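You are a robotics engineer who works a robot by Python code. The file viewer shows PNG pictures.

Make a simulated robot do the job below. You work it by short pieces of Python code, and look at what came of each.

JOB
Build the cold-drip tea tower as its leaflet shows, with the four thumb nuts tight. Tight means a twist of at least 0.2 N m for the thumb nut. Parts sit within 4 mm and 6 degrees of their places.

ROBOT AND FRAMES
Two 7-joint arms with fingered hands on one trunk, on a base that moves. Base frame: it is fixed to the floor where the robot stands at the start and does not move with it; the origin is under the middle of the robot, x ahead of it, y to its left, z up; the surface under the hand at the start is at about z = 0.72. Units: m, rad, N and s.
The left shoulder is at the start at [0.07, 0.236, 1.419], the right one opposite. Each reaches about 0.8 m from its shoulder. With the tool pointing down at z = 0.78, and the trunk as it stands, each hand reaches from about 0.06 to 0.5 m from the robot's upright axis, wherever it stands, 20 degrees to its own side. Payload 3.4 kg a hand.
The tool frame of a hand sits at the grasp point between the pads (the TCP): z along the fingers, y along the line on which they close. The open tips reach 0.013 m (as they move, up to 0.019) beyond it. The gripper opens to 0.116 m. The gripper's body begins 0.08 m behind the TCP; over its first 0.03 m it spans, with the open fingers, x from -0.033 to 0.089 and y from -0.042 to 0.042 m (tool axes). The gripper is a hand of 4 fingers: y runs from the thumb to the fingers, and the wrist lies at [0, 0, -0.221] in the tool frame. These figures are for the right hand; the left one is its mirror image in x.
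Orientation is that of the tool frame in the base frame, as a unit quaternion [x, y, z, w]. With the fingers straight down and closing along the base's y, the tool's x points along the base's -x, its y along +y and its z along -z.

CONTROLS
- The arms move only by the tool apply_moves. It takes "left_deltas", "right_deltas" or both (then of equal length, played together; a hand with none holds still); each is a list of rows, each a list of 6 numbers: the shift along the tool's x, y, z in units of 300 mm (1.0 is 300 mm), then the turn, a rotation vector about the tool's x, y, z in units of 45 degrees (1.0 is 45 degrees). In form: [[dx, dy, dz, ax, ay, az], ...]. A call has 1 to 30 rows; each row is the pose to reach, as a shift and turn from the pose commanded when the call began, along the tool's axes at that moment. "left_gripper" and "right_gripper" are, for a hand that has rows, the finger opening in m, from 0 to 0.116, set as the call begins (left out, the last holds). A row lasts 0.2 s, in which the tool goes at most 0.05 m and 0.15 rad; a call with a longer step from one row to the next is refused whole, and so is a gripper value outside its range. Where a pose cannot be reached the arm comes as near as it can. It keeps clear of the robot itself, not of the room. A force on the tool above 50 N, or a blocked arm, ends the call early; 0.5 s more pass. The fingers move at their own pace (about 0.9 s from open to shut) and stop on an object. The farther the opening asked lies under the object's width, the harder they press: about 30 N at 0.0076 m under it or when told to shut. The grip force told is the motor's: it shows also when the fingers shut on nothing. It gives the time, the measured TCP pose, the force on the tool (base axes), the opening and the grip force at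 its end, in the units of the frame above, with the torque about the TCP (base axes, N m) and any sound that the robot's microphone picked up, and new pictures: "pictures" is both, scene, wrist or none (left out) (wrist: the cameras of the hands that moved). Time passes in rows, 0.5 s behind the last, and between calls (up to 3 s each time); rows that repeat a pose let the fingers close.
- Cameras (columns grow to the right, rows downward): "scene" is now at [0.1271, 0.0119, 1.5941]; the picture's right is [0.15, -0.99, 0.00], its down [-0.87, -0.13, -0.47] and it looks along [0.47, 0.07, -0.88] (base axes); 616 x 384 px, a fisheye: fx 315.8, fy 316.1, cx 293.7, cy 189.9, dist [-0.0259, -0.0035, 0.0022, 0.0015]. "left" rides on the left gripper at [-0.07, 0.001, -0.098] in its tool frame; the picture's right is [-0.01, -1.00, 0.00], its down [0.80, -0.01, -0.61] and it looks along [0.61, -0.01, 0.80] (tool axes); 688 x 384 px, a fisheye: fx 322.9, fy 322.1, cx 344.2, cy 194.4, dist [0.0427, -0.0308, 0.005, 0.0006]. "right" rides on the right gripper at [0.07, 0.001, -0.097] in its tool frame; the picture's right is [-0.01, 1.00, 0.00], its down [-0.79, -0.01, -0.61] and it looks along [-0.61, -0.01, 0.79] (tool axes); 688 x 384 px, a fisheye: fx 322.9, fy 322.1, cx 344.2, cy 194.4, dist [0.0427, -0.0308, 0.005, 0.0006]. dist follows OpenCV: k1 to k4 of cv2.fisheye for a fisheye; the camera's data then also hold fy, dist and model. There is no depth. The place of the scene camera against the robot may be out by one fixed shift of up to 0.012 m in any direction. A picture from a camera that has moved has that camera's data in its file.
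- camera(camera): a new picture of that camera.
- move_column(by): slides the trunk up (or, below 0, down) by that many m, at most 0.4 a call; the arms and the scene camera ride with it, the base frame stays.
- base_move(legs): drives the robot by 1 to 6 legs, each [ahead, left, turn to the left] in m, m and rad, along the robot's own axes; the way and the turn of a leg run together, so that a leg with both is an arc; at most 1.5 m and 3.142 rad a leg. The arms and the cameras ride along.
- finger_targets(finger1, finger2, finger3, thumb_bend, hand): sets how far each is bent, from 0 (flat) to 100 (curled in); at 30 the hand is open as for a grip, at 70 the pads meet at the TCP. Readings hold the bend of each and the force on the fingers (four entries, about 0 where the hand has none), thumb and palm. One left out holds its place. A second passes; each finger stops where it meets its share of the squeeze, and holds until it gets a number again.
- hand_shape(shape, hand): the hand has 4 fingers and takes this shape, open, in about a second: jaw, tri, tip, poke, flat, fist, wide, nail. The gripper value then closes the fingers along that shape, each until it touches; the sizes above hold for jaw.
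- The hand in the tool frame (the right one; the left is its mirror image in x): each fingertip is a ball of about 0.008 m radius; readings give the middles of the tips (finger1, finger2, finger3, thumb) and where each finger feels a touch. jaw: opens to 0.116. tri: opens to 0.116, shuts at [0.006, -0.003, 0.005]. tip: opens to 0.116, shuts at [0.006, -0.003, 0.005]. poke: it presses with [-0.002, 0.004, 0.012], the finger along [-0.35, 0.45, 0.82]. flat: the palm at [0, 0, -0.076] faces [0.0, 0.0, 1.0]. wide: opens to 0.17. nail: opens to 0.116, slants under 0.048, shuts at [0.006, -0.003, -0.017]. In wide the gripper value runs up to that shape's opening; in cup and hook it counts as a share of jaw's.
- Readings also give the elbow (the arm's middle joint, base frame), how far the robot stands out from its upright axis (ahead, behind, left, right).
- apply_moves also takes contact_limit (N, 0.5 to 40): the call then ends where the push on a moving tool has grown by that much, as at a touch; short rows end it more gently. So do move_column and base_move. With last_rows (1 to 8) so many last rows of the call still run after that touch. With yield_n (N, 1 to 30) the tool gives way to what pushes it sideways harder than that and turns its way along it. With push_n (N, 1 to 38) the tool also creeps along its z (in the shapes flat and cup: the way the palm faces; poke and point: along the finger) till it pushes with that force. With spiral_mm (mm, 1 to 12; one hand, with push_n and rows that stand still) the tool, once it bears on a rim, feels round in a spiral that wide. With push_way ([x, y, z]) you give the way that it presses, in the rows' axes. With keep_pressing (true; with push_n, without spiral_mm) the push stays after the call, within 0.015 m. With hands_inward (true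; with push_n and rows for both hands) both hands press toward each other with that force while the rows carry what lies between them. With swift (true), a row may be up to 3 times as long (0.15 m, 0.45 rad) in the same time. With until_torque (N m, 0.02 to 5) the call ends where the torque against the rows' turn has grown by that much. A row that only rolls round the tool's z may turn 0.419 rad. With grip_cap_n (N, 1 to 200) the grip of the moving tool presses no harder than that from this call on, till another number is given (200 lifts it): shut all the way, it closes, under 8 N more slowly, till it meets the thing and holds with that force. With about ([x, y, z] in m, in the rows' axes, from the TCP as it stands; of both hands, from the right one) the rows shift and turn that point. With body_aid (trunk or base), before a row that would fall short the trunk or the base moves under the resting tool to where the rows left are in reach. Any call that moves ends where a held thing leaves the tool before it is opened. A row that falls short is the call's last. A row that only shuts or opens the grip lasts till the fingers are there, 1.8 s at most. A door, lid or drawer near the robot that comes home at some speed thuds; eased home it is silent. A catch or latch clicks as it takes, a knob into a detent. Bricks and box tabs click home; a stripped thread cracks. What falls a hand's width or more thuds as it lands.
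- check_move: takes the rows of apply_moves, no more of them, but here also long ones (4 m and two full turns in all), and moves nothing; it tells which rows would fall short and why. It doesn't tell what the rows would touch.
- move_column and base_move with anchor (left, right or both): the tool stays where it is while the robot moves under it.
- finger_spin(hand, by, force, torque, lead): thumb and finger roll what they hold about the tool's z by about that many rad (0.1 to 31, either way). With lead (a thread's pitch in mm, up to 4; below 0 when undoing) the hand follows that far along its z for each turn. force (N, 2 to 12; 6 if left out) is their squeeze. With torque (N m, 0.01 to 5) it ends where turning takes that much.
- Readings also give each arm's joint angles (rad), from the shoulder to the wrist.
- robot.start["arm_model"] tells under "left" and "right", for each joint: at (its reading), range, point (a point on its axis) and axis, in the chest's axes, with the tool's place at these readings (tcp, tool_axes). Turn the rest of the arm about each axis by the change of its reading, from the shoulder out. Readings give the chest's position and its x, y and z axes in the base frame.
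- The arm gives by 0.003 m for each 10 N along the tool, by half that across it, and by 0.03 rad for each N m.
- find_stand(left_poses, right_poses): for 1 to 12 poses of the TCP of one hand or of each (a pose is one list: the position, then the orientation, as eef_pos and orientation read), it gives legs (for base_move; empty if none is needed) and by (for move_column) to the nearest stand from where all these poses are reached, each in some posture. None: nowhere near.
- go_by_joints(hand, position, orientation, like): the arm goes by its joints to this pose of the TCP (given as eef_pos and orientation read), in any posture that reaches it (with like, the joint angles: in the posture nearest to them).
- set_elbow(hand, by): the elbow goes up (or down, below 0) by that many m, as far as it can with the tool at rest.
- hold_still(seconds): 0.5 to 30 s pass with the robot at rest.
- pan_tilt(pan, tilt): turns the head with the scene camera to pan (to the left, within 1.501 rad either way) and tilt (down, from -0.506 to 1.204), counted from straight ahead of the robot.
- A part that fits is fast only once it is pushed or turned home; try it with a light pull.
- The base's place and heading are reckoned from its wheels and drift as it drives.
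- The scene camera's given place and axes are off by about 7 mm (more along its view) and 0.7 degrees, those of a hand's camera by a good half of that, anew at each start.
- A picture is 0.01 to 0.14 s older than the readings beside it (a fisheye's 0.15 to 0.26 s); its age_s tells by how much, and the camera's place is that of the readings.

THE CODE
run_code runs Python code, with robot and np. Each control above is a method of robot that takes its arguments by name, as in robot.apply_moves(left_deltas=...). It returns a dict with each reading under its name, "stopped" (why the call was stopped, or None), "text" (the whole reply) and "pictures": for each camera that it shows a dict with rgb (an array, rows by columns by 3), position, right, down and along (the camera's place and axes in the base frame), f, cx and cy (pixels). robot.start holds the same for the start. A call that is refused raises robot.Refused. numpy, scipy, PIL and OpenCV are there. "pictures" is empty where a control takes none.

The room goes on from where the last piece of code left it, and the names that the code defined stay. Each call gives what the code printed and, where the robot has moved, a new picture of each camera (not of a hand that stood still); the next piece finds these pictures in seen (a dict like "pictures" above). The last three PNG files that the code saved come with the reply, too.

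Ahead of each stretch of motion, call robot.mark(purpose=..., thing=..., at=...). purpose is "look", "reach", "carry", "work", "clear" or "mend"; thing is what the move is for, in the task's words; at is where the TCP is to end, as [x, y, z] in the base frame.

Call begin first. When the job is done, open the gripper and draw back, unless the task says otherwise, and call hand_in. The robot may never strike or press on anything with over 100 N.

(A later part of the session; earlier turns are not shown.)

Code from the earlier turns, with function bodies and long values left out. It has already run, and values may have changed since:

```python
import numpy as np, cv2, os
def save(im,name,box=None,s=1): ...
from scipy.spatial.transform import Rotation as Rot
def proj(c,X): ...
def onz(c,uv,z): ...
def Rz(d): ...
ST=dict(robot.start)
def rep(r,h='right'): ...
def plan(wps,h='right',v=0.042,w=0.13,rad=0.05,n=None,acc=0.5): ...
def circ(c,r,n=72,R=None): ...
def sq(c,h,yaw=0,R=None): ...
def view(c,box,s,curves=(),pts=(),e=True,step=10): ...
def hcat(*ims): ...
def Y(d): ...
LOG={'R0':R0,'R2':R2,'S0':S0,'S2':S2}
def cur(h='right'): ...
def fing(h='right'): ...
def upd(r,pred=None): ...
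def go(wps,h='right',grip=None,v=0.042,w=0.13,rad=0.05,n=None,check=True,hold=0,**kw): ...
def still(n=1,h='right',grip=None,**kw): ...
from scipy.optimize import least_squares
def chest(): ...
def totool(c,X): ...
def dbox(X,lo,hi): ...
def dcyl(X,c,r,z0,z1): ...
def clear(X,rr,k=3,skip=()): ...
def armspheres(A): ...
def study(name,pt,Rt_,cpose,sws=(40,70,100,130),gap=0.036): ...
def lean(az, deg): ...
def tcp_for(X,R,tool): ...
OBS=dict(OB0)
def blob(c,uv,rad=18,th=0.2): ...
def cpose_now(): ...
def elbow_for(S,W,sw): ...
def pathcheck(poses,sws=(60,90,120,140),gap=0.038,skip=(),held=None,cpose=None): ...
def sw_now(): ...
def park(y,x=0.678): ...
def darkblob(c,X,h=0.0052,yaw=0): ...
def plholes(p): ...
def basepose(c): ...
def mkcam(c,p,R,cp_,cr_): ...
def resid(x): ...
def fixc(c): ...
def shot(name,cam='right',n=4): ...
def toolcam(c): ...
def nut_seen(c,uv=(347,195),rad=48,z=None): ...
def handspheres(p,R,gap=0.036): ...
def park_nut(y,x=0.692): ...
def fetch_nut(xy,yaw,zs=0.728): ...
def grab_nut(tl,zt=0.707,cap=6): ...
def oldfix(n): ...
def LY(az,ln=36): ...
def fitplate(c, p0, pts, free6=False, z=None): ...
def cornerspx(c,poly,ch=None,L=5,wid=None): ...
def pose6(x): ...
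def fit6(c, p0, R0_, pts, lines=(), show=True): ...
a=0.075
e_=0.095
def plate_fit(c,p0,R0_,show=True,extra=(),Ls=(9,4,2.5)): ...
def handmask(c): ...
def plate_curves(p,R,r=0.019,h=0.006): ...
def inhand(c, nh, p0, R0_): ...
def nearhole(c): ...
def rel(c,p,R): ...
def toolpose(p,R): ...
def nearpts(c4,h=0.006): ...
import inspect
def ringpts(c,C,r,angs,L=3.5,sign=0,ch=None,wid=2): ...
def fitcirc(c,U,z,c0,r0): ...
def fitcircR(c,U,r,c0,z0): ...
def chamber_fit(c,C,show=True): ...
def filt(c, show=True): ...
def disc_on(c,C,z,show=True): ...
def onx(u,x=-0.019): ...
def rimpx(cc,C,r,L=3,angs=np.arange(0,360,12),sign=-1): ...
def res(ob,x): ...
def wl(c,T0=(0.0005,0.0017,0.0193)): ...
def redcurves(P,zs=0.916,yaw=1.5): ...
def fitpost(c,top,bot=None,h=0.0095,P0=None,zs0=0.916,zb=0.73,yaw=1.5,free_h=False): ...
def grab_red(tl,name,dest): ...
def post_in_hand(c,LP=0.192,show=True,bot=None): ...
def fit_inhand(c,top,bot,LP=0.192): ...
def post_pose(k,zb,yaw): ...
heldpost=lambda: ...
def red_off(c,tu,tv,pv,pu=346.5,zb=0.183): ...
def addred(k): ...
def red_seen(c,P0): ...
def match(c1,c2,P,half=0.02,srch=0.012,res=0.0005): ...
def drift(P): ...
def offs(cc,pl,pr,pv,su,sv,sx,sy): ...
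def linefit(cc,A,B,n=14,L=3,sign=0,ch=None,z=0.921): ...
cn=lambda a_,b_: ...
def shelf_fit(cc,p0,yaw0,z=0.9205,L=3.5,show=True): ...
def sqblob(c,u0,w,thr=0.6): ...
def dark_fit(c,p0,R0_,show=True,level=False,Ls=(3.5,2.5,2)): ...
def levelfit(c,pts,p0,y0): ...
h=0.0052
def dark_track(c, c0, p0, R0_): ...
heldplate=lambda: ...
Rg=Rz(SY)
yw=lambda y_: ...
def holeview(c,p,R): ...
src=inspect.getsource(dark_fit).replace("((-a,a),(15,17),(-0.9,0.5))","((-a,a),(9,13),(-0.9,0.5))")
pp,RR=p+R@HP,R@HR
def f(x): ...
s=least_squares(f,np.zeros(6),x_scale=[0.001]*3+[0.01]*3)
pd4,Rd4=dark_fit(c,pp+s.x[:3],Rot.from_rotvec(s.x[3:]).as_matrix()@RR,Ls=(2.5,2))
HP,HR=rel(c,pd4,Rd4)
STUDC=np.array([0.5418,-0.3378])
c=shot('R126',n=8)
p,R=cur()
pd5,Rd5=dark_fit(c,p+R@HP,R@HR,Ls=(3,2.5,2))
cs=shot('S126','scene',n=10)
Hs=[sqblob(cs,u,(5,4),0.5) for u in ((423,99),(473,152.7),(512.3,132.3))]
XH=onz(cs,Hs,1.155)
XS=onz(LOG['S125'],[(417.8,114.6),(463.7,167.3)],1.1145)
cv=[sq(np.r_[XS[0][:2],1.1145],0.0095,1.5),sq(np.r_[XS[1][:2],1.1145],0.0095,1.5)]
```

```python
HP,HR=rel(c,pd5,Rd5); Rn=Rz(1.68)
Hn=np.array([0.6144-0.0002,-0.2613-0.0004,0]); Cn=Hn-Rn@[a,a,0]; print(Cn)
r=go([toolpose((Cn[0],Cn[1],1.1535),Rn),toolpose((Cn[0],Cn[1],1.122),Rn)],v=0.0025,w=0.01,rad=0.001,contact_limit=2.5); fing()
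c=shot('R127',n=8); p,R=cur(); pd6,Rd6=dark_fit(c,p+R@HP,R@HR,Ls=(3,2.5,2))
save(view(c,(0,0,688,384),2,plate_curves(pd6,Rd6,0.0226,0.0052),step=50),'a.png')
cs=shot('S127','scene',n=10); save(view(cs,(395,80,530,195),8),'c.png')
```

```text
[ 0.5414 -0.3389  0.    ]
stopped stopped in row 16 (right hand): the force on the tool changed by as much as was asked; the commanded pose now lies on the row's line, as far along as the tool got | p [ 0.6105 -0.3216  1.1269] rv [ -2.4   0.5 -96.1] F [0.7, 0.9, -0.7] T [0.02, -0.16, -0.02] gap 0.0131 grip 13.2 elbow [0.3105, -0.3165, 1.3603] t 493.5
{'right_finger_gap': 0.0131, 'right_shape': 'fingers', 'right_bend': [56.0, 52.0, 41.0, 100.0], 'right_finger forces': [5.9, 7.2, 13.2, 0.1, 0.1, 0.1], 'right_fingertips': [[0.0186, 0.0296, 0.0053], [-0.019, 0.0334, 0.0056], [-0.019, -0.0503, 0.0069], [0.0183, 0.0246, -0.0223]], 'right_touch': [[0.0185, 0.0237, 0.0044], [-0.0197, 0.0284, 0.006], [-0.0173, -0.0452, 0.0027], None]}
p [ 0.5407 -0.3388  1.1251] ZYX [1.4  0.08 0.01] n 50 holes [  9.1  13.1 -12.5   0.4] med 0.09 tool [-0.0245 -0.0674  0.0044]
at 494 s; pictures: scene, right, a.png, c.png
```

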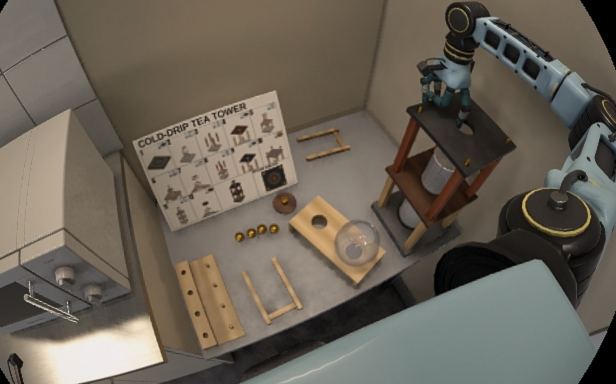

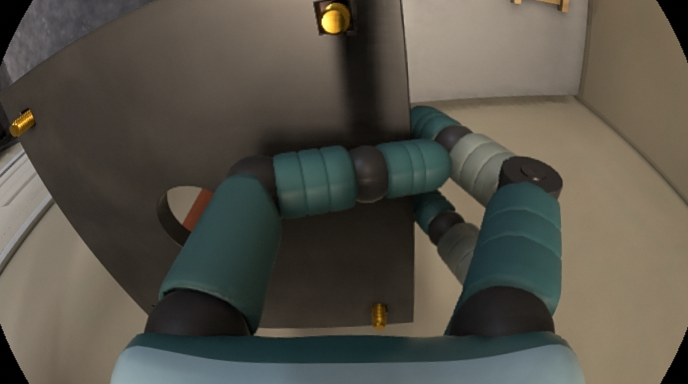

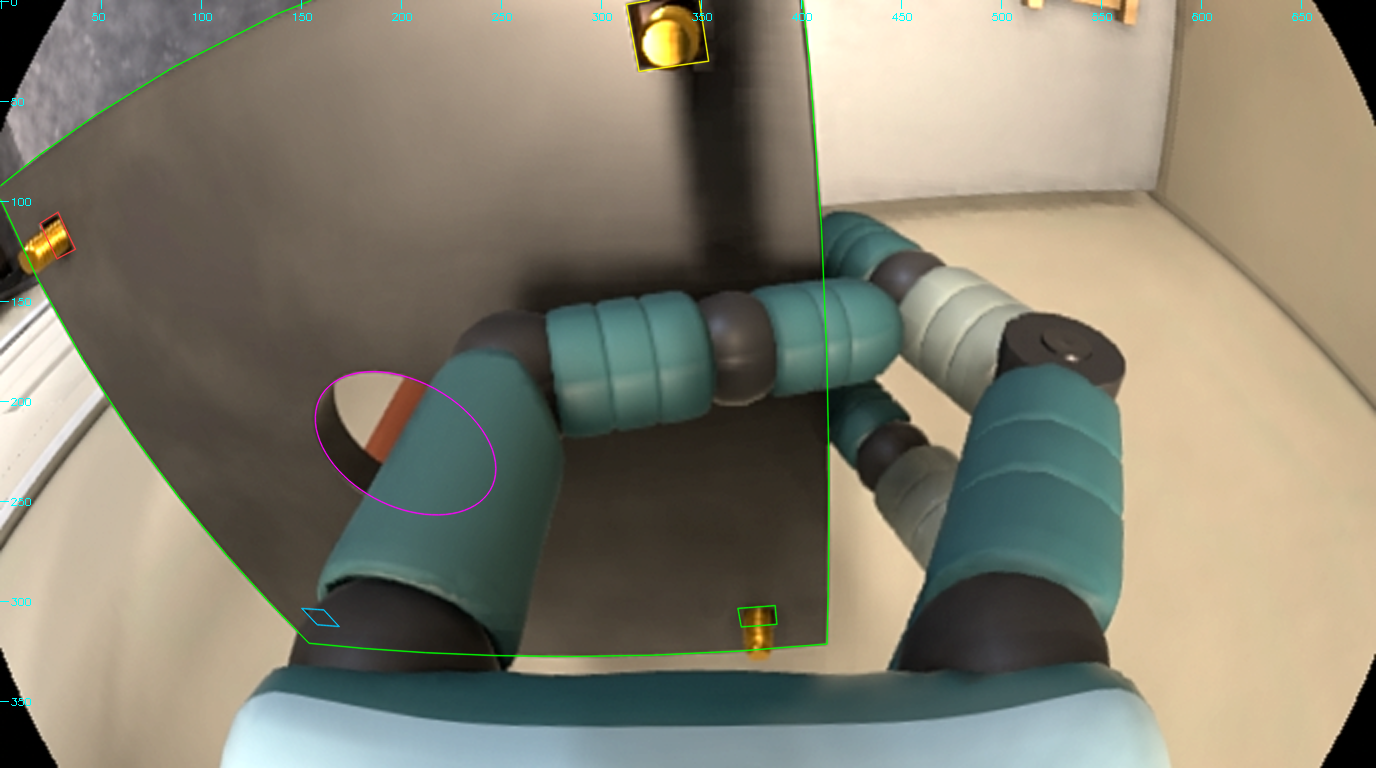

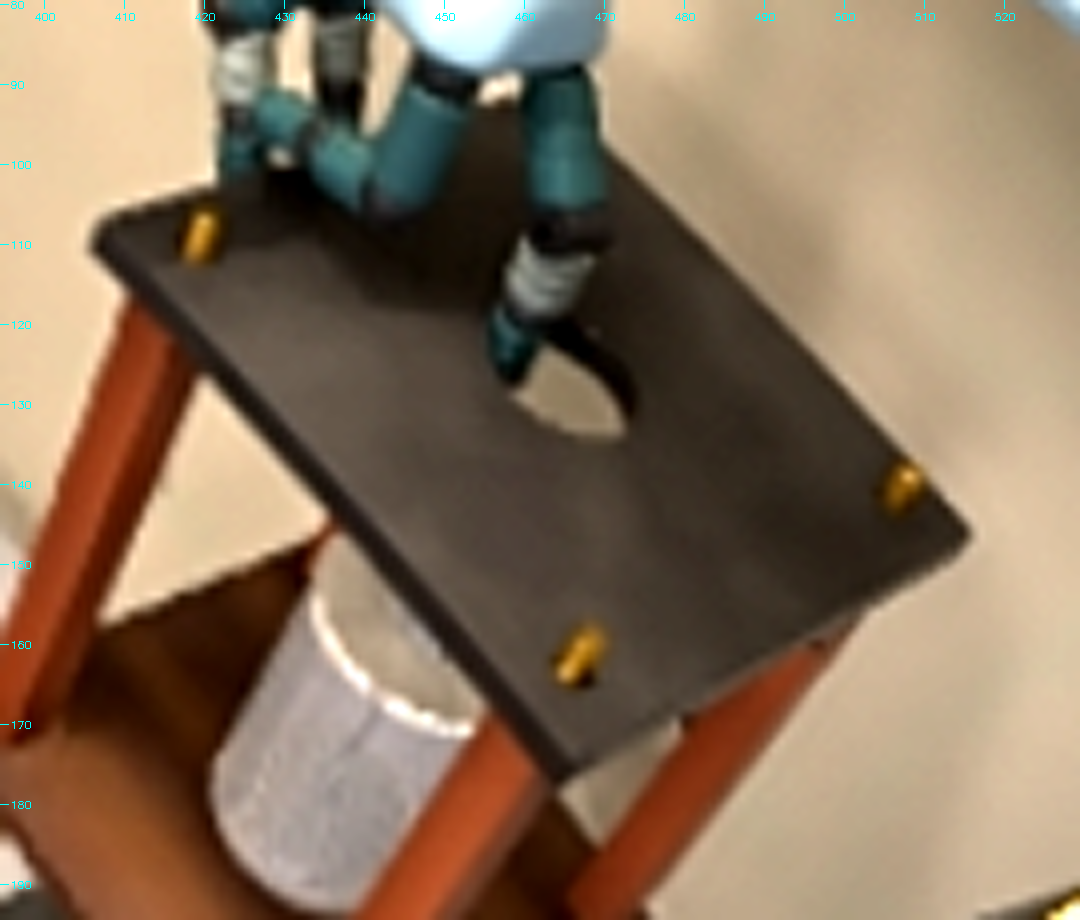

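```python
p,R=cur()
robot.mark(purpose='clear',thing='dark top plate',at=[float(p[0]),float(p[1]),1.185])
r=upd(robot.finger_targets(finger1=45,finger2=42,finger3=34,hand='right'),cur()); fing(); rep(r)
assert max(ST['right_finger forces'][:4])<1
r=go([(p+[0,0,0.055],R)],v=0.02,contact_limit=4)
c=shot('R128',n=8)
TOP,RT=dark_fit(c,pd6,Rd6,Ls=(4,2.5,2),level=True)
save(view(c,(0,0,688,384),2,plate_curves(TOP,RT,0.0226,0.0052),step=50),'a.png')
# nut shape from the earlier close pictures
NUTS=[onz(LOG['R115'],[u],0.73)[0][:2] for u in ((476.5,82),(463.5,124),(461,155),(442,186))]; print(NUTS)
cc=LOG['R122']; N0=onz(cc,[(578,143)],0.7295)[0][:2]; print(N0)
save(hcat(view(cc,(540,105,620,185),8,[circ(np.r_[N0,0.7195],0.01375),circ(np.r_[N0,0.7295],0.01375)]),view(cc,(540,105,620,185),8)),'b.png')
```

```text
{'right_finger_gap': 0.0195, 'right_shape': 'fingers', 'right_bend': [45.0, 41.0, 34.0, 100.0], 'right_finger forces': [0.0, 0.0, 0.1, 0.0, 0.0, 0.0], 'right_fingertips': [[0.0196, 0.0445, 0.0048], [-0.0187, 0.0502, 0.0053], [-0.0181, -0.0602, 0.0045], [0.0179, 0.0243, -0.0231]], 'right_touch': [[0.0185, 0.0237, 0.0044], [-0.0197, 0.0284, 0.006], [-0.0173, -0.0452, 0.0027], None]}
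stopped None | p [ 0.6098 -0.3215  1.1271] rv [ -2.2   0.6 -96.2] F [-0.4, 1.0, -0.1] T [-0.01, -0.02, -0.01] gap 0.0195 grip 0.0 elbow [0.3105, -0.3165, 1.3603] t 494.6
stopped None | p [ 0.6104 -0.3214  1.1821] rv [ -2.4   0.6 -96.1] F [-0.4, -0.5, 0.2] T [-0.02, 0.0, 0.0] gap 0.0194 grip 0.0 elbow [0.3153, -0.3141, 1.361] t 497.4
p [ 0.5398 -0.3384  1.1265] ZYX [1.44 0.   0.  ] n 54 holes [ -4.9 -11.1  -9.5   1.7] med 0.14 tool [-0.0232 -0.0665  0.0582]
[array([0.6934, 0.1598]), array([0.6884, 0.1234]), array([0.6916, 0.094 ]), array([0.6796, 0.0611])]
[0.6891 0.1627]
at 497 s; pictures: scene, right, a.png, b.png
```

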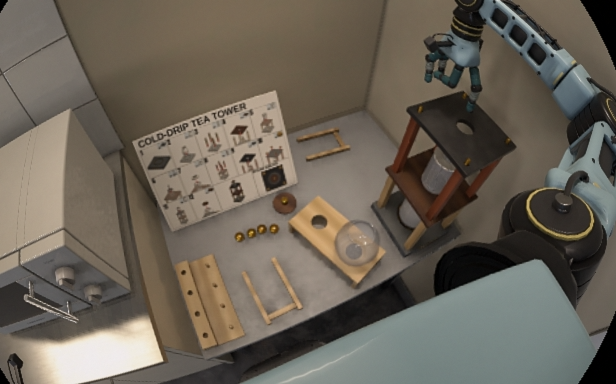

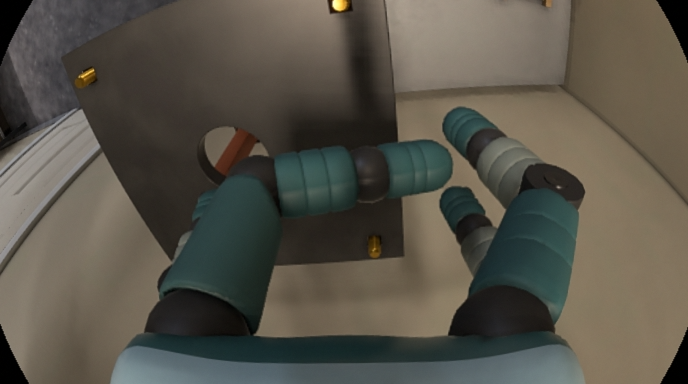

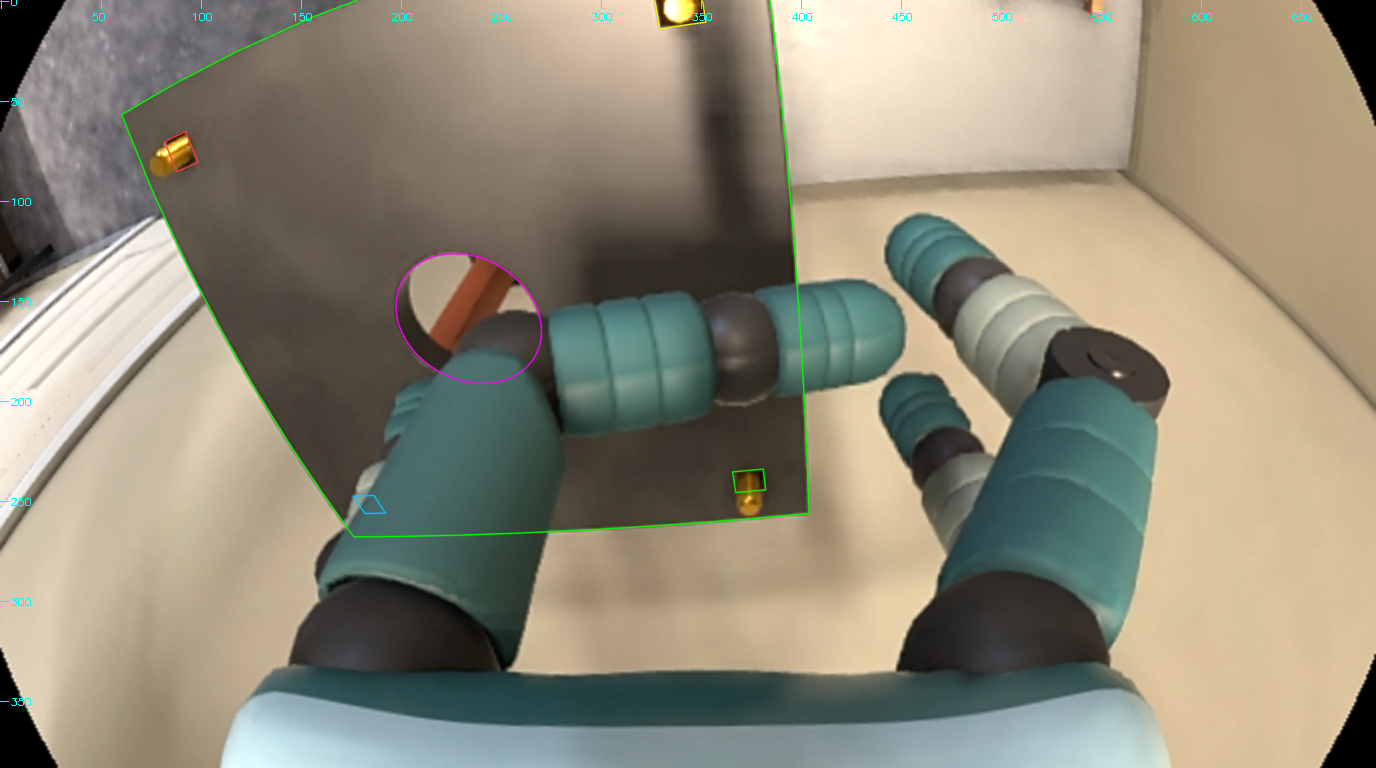

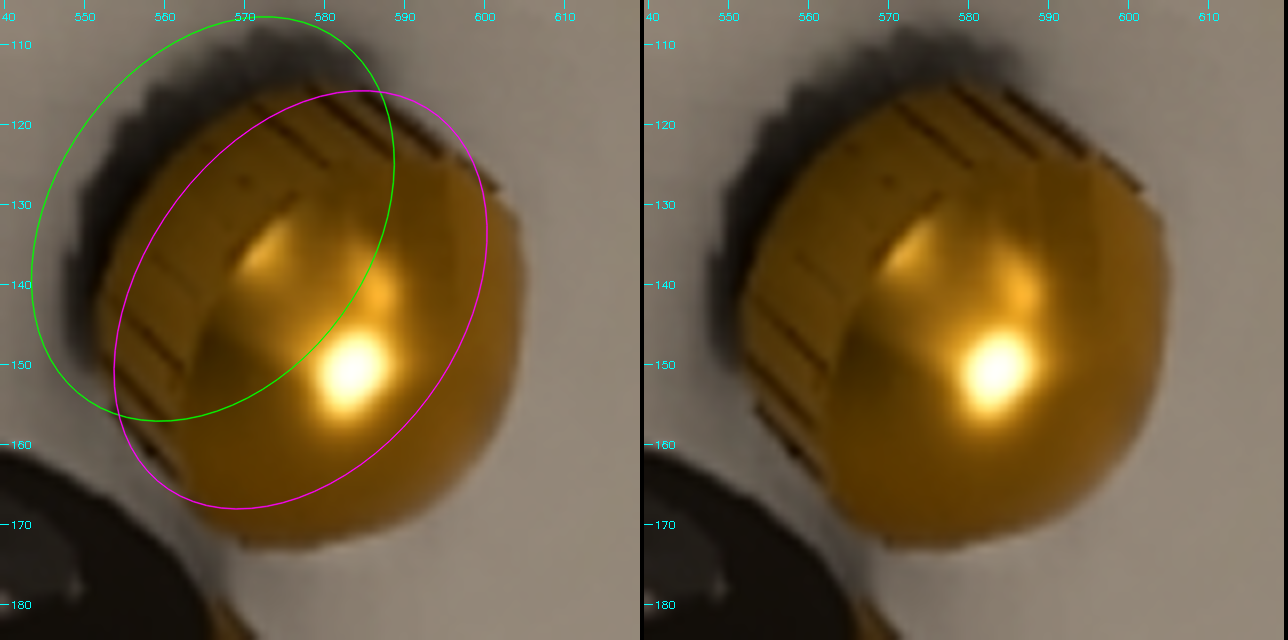

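```python
OBS['top']=lambda X:dbox((X-np.r_[TOP[:2],0])@Rz(1.4),[-0.095,-0.095,1.114],[0.095,0.095,1.127])
cl=shot('L128','left',n=4); c0=LOG['L105']; print(cl['position'],c0['position'],ST['left_eef_pos'],ST['left_elbow'])
save(np.vstack([view(c0,(0,0,688,110),2,step=50),view(cl,(0,0,688,110),2,step=50)]),'a.png')
cs=shot('S128','scene'); print('scene counter edge',onz(cs,[(163,362),(121,150)],0.9))
```

```text
[0.4051 0.6256 1.113 ] [0.4034 0.63   1.1821] [0.3366, 0.6198, 1.0145] [0.2023, 0.648, 1.5116]
scene counter edge [[0.3909 0.4034 0.9   ]
 [1.001  0.4124 0.9   ]]
at 497 s; pictures: a.png
```

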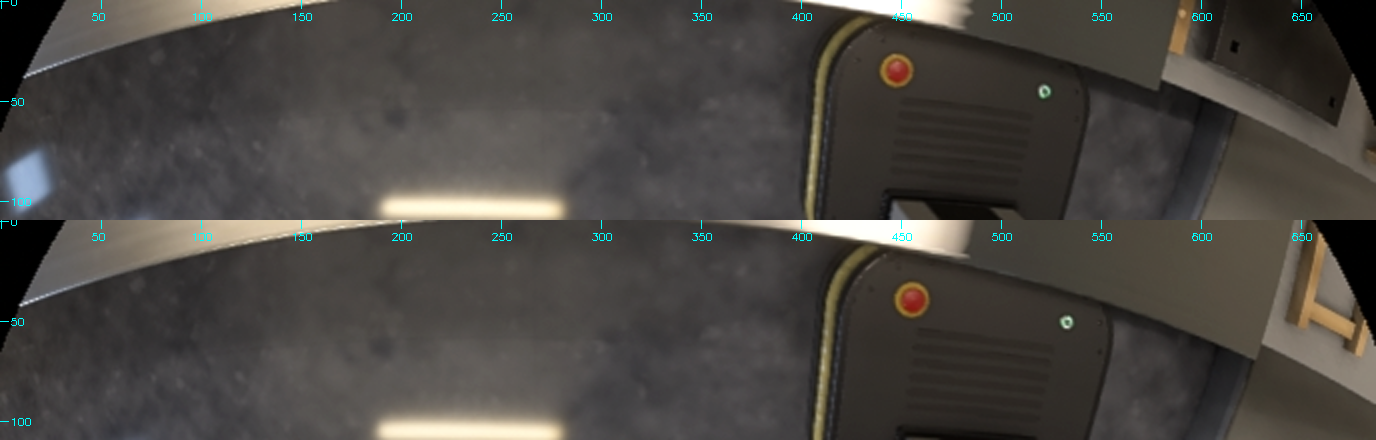

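```python
print(onz(cl,[(10,42),(100,16.5),(200,0.5),(440,12),(480,19)],0.9)); print(onz(c0,[(13,38),(100,13.5),(160,0.5),(440,7),(478,14)],0.9))
pl_,Rl_=cur('left'); print(pl_+np.array(ST['left_fingertips'])@Rl_.T)
```

```text
[[0.3851 0.9296 0.9   ]
 [0.3876 0.8038 0.9   ]
 [0.3905 0.7181 0.9   ]
 [0.3946 0.5635 0.9   ]
 [0.3961 0.5356 0.9   ]]
[[0.3801 1.0218 0.9   ]
 [0.3831 0.8643 0.9   ]
 [0.3872 0.7918 0.9   ]
 [0.3943 0.5478 0.9   ]
 [0.396  0.5127 0.9   ]]
[[0.3491 0.6872 1.0096]
 [0.3113 0.6833 1.0099]
 [0.3238 0.5521 1.0094]
 [0.3615 0.5554 1.0088]]
at 497 s; pictures: none, as the robot has not moved
```

```python
NUTS=[np.array(v) for v in ([0.6935,0.160],[0.692,0.1255],[0.6925,0.093],[0.680,0.059])]
PN=np.array([-0.019,0,-0.017]); RN=Y(-90)
tg=tcp_for(np.r_[NUTS[0],0.7295],RN,PN); print(tg)
robot.mark(purpose='reach',thing='thumb nut 1',at=[float(v) for v in tg])
r=upd(robot.hand_shape(shape='nail',hand='right'),cur())
p,R=cur()
wps=[((0.645,-0.18,1.19),Y(-94)),((0.69,0.05,1.08),RN),((tg[0],tg[1],0.915),RN)]
ps=plan(wps,rad=[0.08,0.12]); pathcheck(ps,sws=(60,90),gap=0.04)
n=len(ps); sm=(1-np.cos(np.pi*np.arange(1,n+1)/n))/2
r=go(wps,rad=[0.08,0.12],grip=0.038,left_deltas=[[0,0,float(-0.06/0.3*s_),0,0,0] for s_ in sm]); sw_now(); print(ST['left_eef_pos'])
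r=upd(robot.move_column(by=-0.135)); rep(r); sw_now(); print(chest()[0]); fing()
c=shot('R129',n=6)
save(view(c,(250,60,450,300),4,[circ(np.r_[N,0.7295],0.01375) for N in NUTS]),'a.png')
```

```text
[0.6935 0.179  0.7125]
hand: redFL 0.056 top 0.064 redFR 0.093 wall 0.113
 arm 60 redNL 0.063 top 0.068 wall 0.130
 arm 90 wall 0.116 redNL 0.146 top 0.147
 d 0.404..0.536 17 rows every row is in reach
stopped None | p [0.6936 0.1792 0.9147] rv [  0.   -0.1 -90.1] F [0.5, -0.4, -1.1] T [-0.01, -0.03, 0.02] gap 0.0381 grip 0.0 elbow [0.4943, -0.0434, 1.2112] t 503.1
swivel 65 d 0.532 arm top 0.164 redNL 0.177 redFL 0.199 [0.981, 0.171, -1.314, 1.018, 0.998, -1.382, 0.925]
[0.3356, 0.6198, 1.0751]
stopped None | p [0.694  0.1794 0.7797] rv [  0.1  -0.2 -90.1] F [-0.3, -0.1, 0.3] T [0.0, -0.02, -0.02] gap 0.0381 grip 0.1 elbow [0.4955, -0.0424, 1.0745] t 505.4
swivel 66 d 0.533 arm bulb 0.122 top 0.145 redNL 0.155 [0.984, 0.166, -1.321, 1.009, 1.004, -1.377, 0.923]
[0.1717 0.1832 1.2209]
{'right_finger_gap': 0.0381, 'right_shape': 'nail', 'right_bend': [61.0, 61.0, 61.0, 48.0], 'right_finger forces': [0.0, 0.1, 0.0, 0.1, 0.1, 0.1], 'right_fingertips': [[0.0195, 0.0255, -0.0159], [-0.0196, 0.0258, -0.0177], [-0.0192, -0.0267, -0.0157], [0.0187, -0.0266, -0.0158]], 'right_touch': [[0.0185, 0.0237, 0.0044], [-0.0197, 0.0284, 0.006], [-0.0173, -0.0452, 0.0027], None]}
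at 505 s; pictures: scene, right, left, a.png
```

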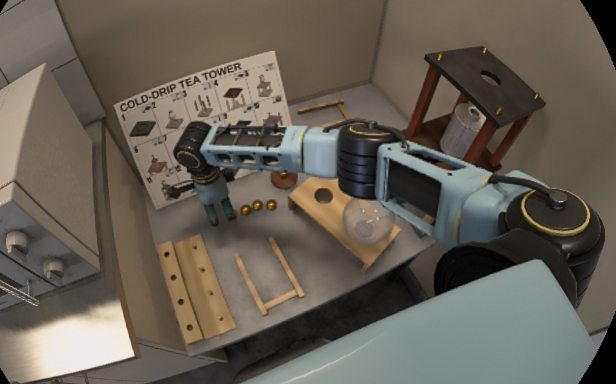

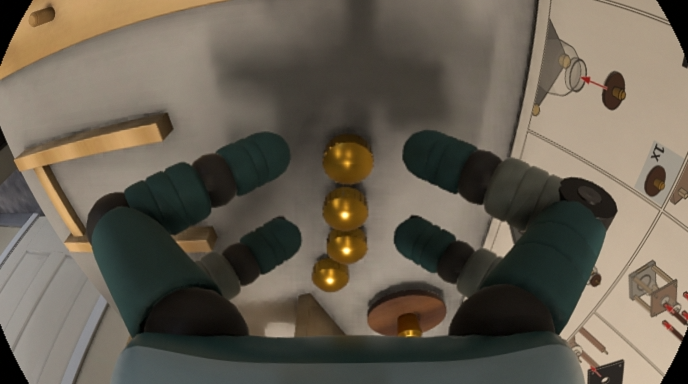

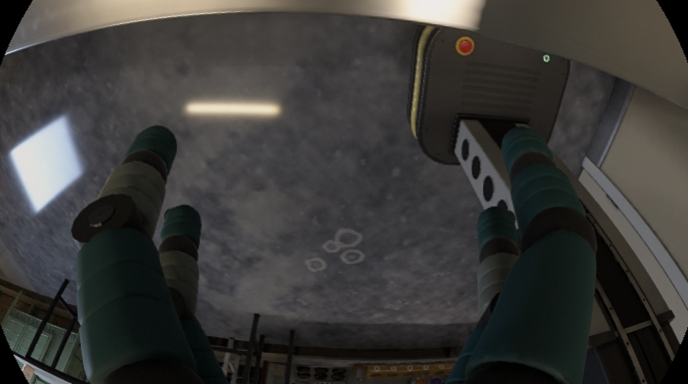

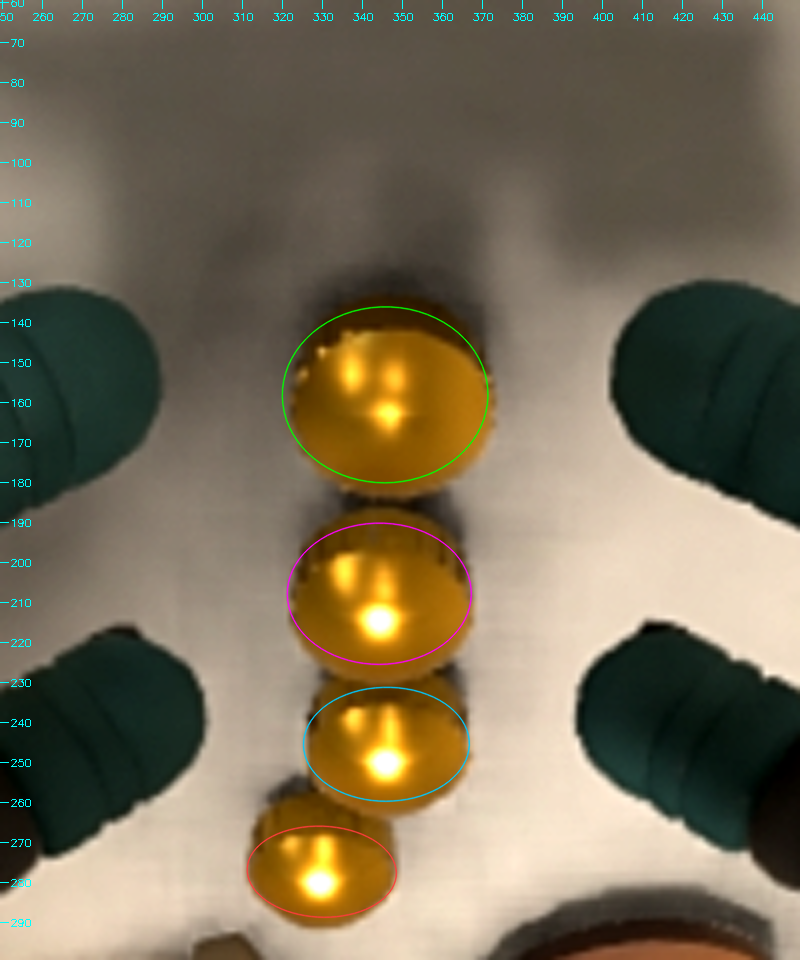

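```python
def nut_fit(c,C,z,show=True):
    # band-top circle: far half and sides from the gold outline; near edge of the band's foot as a check
    az=np.degrees(np.arctan2(c['Rt'][1,0],c['Rt'][0,0])); C=np.r_[C[:2],z]
    for L in (5,2.5):
        U=ringpts(c,C,0.01375,az+np.r_[np.arange(80,150,7),np.arange(213,283,7)],L,-1,(1,0,-1.3),1.5)
        Ub=ringpts(c,C-[0,0,0.01],0.01375,az+np.arange(-45,46,9),L,-1,(1,0,-1.3),1.5)
        s=least_squares(lambda x:np.r_[np.linalg.norm(onz(c,U,z)[:,:2]-x[:2],axis=1)-x[2],np.linalg.norm(onz(c,Ub,z-0.01)[:,:2]-x[:2],axis=1)-x[2]],[*C[:2],0.01375],loss='soft_l1',f_scale=0.0003); C=np.r_[s.x[:2],z]
    if show: print('nut',s.x,'res %.4f'%np.median(abs(s.fun)),'tool',totool(c,C)[0])
    return C
C=nut_fit(c,NUTS[0],0.7295); print(fitcirc(c,[(321.5,162),(373.3,162),(347.5,141.5),(347.5,184)],0.7295,NUTS[0],0.01375))
for i in (1,2,3): NUTS[i]=nut_fit(c,NUTS[i],0.7295)[:2] if False else NUTS[i]
tl=totool(c,C)[0]; p,R=cur(); d=R@np.array([tl[0]+0.0185,tl[1]+0.0003,0]); print(d)
r=go([((p[0]+d[0],p[1]+d[1],0.74),R),((p[0]+d[0],p[1]+d[1],0.722),R)],v=0.015,rad=0.01); sw_now()
c=shot('R130',n=6); C=nut_fit(c,C,0.7295)
save(view(c,(270,150,430,300),5,[circ(C,0.01375),circ(C-[0,0,0.01],0.01375)]),'a.png')
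```

```text
nut [0.6944 0.1571 0.0134] res 0.0001 tool [-0.0222  0.0003  0.0502]
(array([0.6943, 0.1572, 0.0138]), np.float64(0.0002331518459707223))
[ 0.0006 -0.0037  0.    ]
stopped None | p [0.6952 0.1755 0.7216] rv [ -0.   -0.2 -90.1] F [0.4, 0.7, 0.1] T [-0.01, -0.01, 0.0] gap 0.0381 grip 0.0 elbow [0.484, -0.0128, 1.0598] t 507.0
swivel 64 d 0.559 arm bulb 0.109 leaflet 0.161 top 0.166 [0.923, 0.051, -1.328, 0.735, 0.977, -1.225, 0.806]
nut [0.6949 0.1576 0.0132] res 0.0001 tool [-0.0179 -0.0003 -0.0079]
at 507 s; pictures: scene, right, a.png
```

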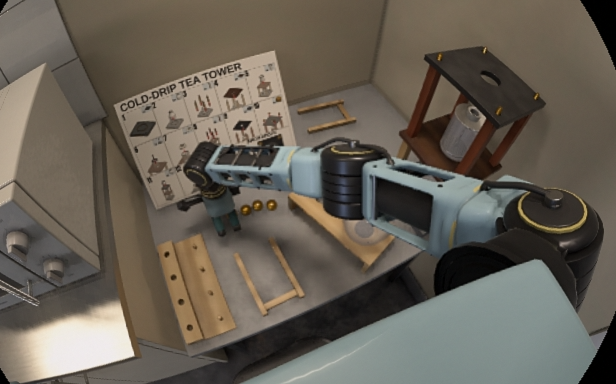

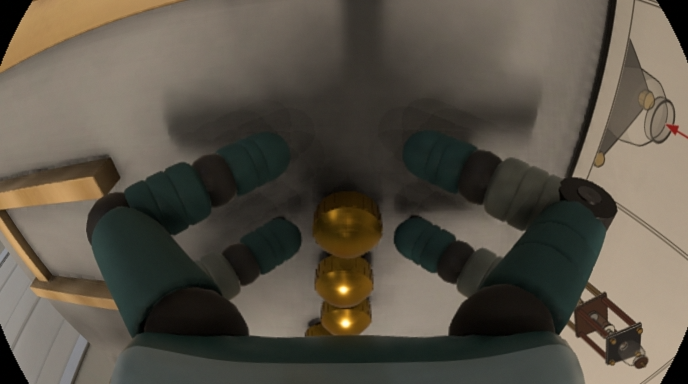

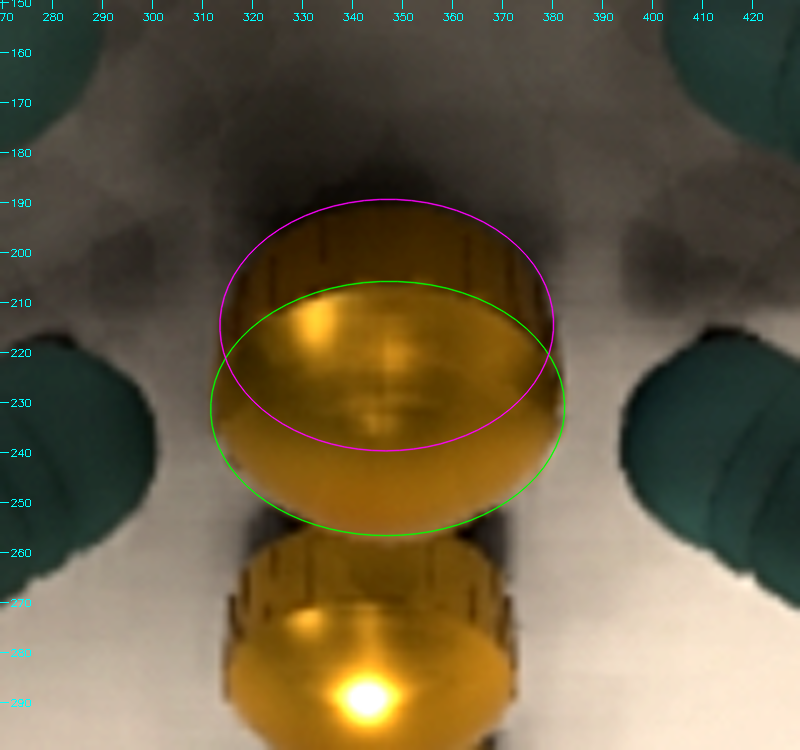

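```python
def nut_down_and_close(C,c):
    tl=totool(c,C)[0]; p,R=cur(); d=R@np.array([tl[0]+0.0183,tl[1]+0.0003,0])
    r=go([((p[0]+d[0],p[1]+d[1],p[2]-0.003),R),((p[0]+d[0],p[1]+d[1],0.708),R)],v=0.004,rad=0.002,contact_limit=2.5)
    assert cur()[0][2]<0.7148
    c=shot('tmp',n=4); C=nut_fit(c,C,0.7295); tl=totool(c,C)[0]; assert abs(tl[0]+0.0183)<0.0018 and abs(tl[1])<0.003
    r=still(1,grip=0.006,grip_cap_n=6); ff=ST['right_finger forces']; fing(); assert ff[1]>2.5 and ff[2]>2.5
    return C
C=nut_down_and_close(C,c)
c=shot('R131',n=6); C=nut_fit(c,C,0.7295)
save(view(c,(250,120,450,310),4,[circ(C,0.01335),circ(C-[0,0,0.01],0.01335)]),'a.png')
```

```text
stopped stopped in row 6 (right hand): the force on the tool changed by as much as was asked; the commanded pose now lies on the row's line, as far along as the tool got | p [0.6953 0.1755 0.7128] rv [ -0.   -0.1 -90.1] F [-0.3, -0.8, -1.5] T [-0.03, 0.03, -0.01] gap 0.0374 grip 0.1 elbow [0.4809, -0.001, 1.0636] t 508.6
nut [0.6947 0.1566 0.0134] res 0.0001 tool [-0.0189 -0.0006 -0.0166]
stopped None | p [0.6952 0.1754 0.7128] rv [ -0.   -0.2 -90.1] F [-1.0, 0.7, -0.1] T [0.04, -0.01, -0.02] gap 0.0148 grip 6.1 elbow [0.4809, -0.001, 1.0636] t 513.8
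{'right_finger_gap': 0.0148, 'right_shape': 'nail', 'right_bend': [74.0, 68.0, 67.0, 48.0], 'right_finger forces': [0.1, 6.1, 6.1, 0.0, 0.0, 0.0], 'right_fingertips': [[0.0202, 0.0111, -0.0196], [-0.019, 0.0187, -0.017], [-0.0195, -0.0192, -0.0167], [0.0193, -0.0118, -0.0187]], 'right_touch': [None, [-0.0195, 0.0129, -0.0171], [-0.0198, -0.014, -0.0176], None]}
nut [0.6947 0.1558 0.0133] res 0.0001 tool [-0.0196 -0.0004 -0.0167]
at 514 s; pictures: scene, right, a.png
```

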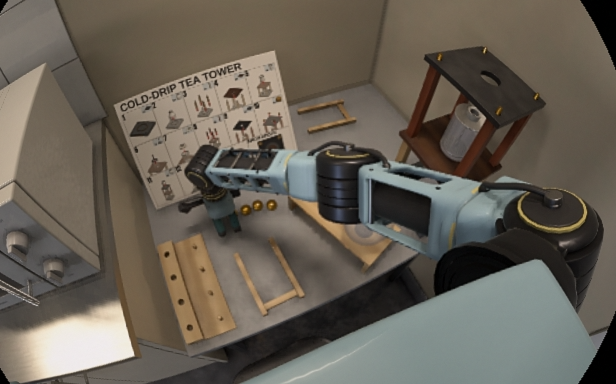

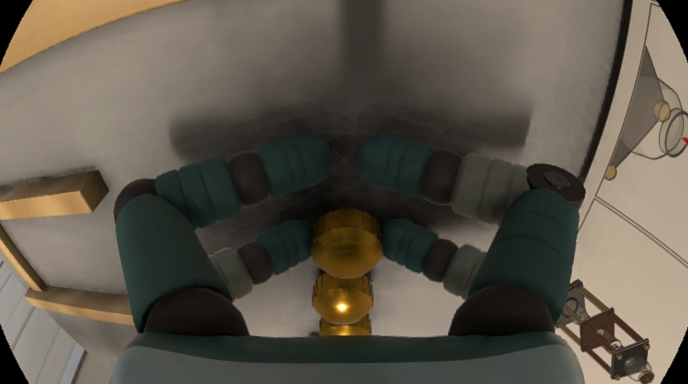

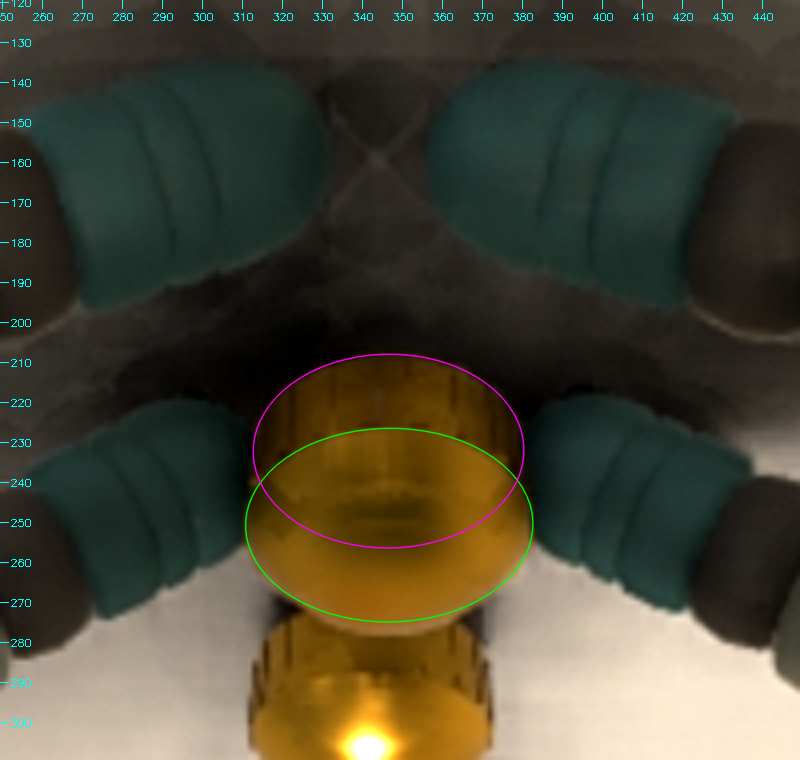

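```python
STUD={k:(TOP+RT@[sx*a,sy*a,0])[:2] for k,(sx,sy) in dict(FR=(1,-1),NR=(-1,-1),FL=(1,1),NL=(-1,1)).items()}; print(STUD)
robot.mark(purpose='carry',thing='thumb nut 1',at=[float(v) for v in tcp_for(np.r_[STUD['FL'],1.147],Y(70),PN)])
r=upd(robot.move_column(by=0.17)); rep(r); fing(); print(chest()[0])
c=shot('R132',n=6); C=nut_fit(c,c['tcp']+c['Rt']@[-0.0196,-0.0004,0],c['tcp'][2]+0.0167); NT=totool(c,C)[0]
save(view(c,(280,190,420,300),5,[circ(C,0.01335),circ(C-[0,0,0.01],0.01335)]),'a.png')
def nutpose(k,zb,yaw,P=None): R=Y(yaw); return (np.r_[STUD[k] if P is None else P,zb+0.01]-R@NT,R)
e=nutpose('FL',1.158,70); print(e[0])
wps=[((0.69,0.13,1.05),Y(-60)),((0.66,-0.03,1.19),Y(-5)),((e[0][0],e[0][1],1.185),Y(66)),e]
ps=plan(wps,rad=[0.1,0.12,0.03],w=0.14); pathcheck(ps,sws=(60,90),gap=0.02)
```

```text
{'FR': array([ 0.6167, -0.4115]), 'NR': array([ 0.4667, -0.4153]), 'FL': array([ 0.6129, -0.2616]), 'NL': array([ 0.463 , -0.2653])}
stopped None | p [0.6957 0.175  0.8831] rv [  0.   -0.2 -90.1] F [0.0, 0.2, -1.0] T [-0.01, 0.03, 0.02] gap 0.0148 grip 6.2 elbow [0.4814, -0.0012, 1.2309] t 517.2
{'right_finger_gap': 0.0148, 'right_shape': 'nail', 'right_bend': [74.0, 68.0, 67.0, 48.0], 'right_finger forces': [0.0, 6.1, 6.1, 0.0, 0.0, 0.0], 'right_fingertips': [[0.0202, 0.0111, -0.0196], [-0.019, 0.0187, -0.017], [-0.0195, -0.0192, -0.0167], [0.0193, -0.0118, -0.0187]], 'right_touch': [None, [-0.0197, 0.0128, -0.0172], [-0.0196, -0.0147, -0.0171], None]}
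[0.1716 0.1837 1.3907]
nut [0.6953 0.1553 0.0132] res 0.0002 tool [-0.0197 -0.0003 -0.0167]
[ 0.6059 -0.28    1.1513]
hand: redFL 0.023 top 0.032 redNL 0.090 redFR 0.097
 arm 60 redNL 0.098 top 0.105 wall 0.137
 arm 90 wall 0.116 top 0.182 redNL 0.185
 d 0.387..0.555 23 rows every row is in reach
at 519 s; pictures: scene, right, left, a.png
```

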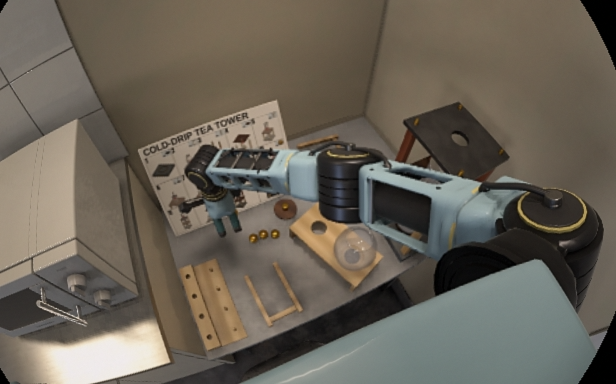

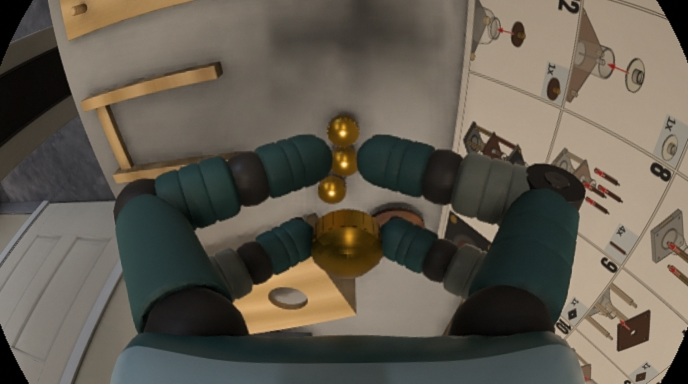

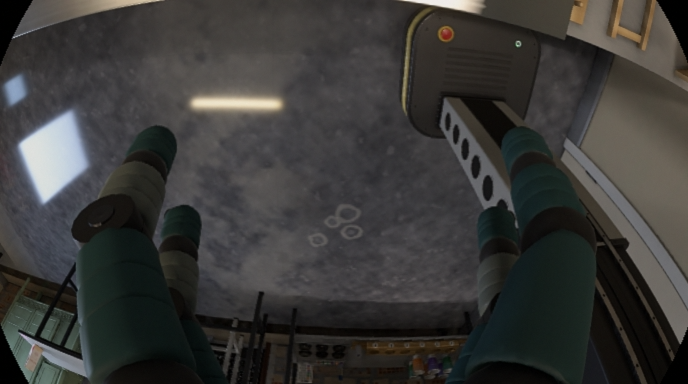

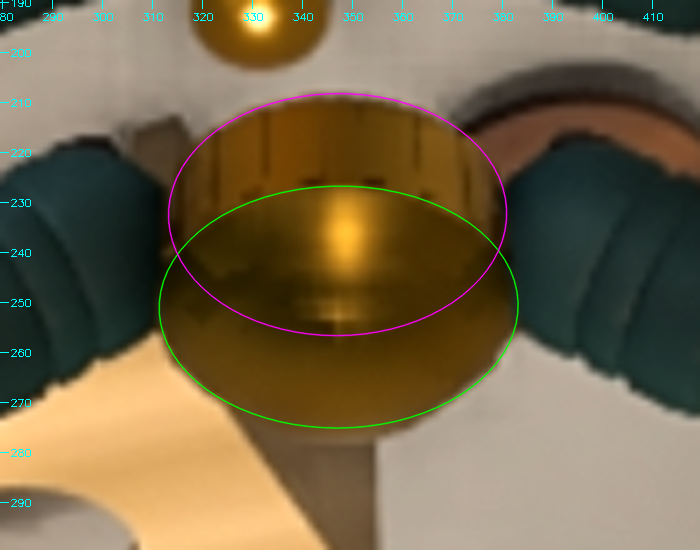

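```python
e=nutpose('FL',1.164,70)
wps=[((0.69,0.13,1.05),Y(-60)),((0.66,-0.03,1.19),Y(-5)),((e[0][0],e[0][1],1.188),Y(66)),e]
r=go(wps,rad=[0.1,0.12,0.03],w=0.14); sw_now(); fing()
c=shot('R133',n=8); C=nut_fit(c,c['tcp']+c['Rt']@NT,c['tcp'][2]+0.0167)
save(hcat(view(c,(305,150,390,290),6,[circ(C,0.01335),circ(np.r_[STUD['FL'],1.139],0.003),sq(np.r_[STUD['FL'],1.1265],0.0052,1.44)]),view(c,(305,150,390,290),6)),'a.png')
save(view(c,(0,0,688,384),2,plate_curves(TOP,RT,0.0226,0.0052),step=50),'b.png')
```

```text
stopped None | p [ 0.6064 -0.2805  1.1572] rv [-0.1  0.1 70. ] F [0.0, 0.1, -1.2] T [-0.02, 0.03, -0.02] gap 0.0148 grip 6.4 elbow [0.302, -0.3185, 1.3981] t 527.3
swivel 93 d 0.415 arm wall 0.112 redFL 0.203 redNL 0.204 [1.068, 1.627, -1.121, 1.747, 1.583, -1.513, -2.569]
{'right_finger_gap': 0.0148, 'right_shape': 'nail', 'right_bend': [74.0, 68.0, 67.0, 48.0], 'right_finger forces': [0.0, 5.7, 5.9, 0.0, 0.0, 0.0], 'right_fingertips': [[0.0202, 0.0111, -0.0196], [-0.019, 0.0182, -0.0173], [-0.0195, -0.0192, -0.0167], [0.0193, -0.0118, -0.0187]], 'right_touch': [None, [-0.0203, 0.0128, -0.0165], [-0.0205, -0.015, -0.0165], None]}
nut [ 0.6138 -0.2613  0.0133] res 0.0002 tool [-0.0206 -0.0003 -0.0167]
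at 528 s; pictures: scene, right, a.png, b.png
```

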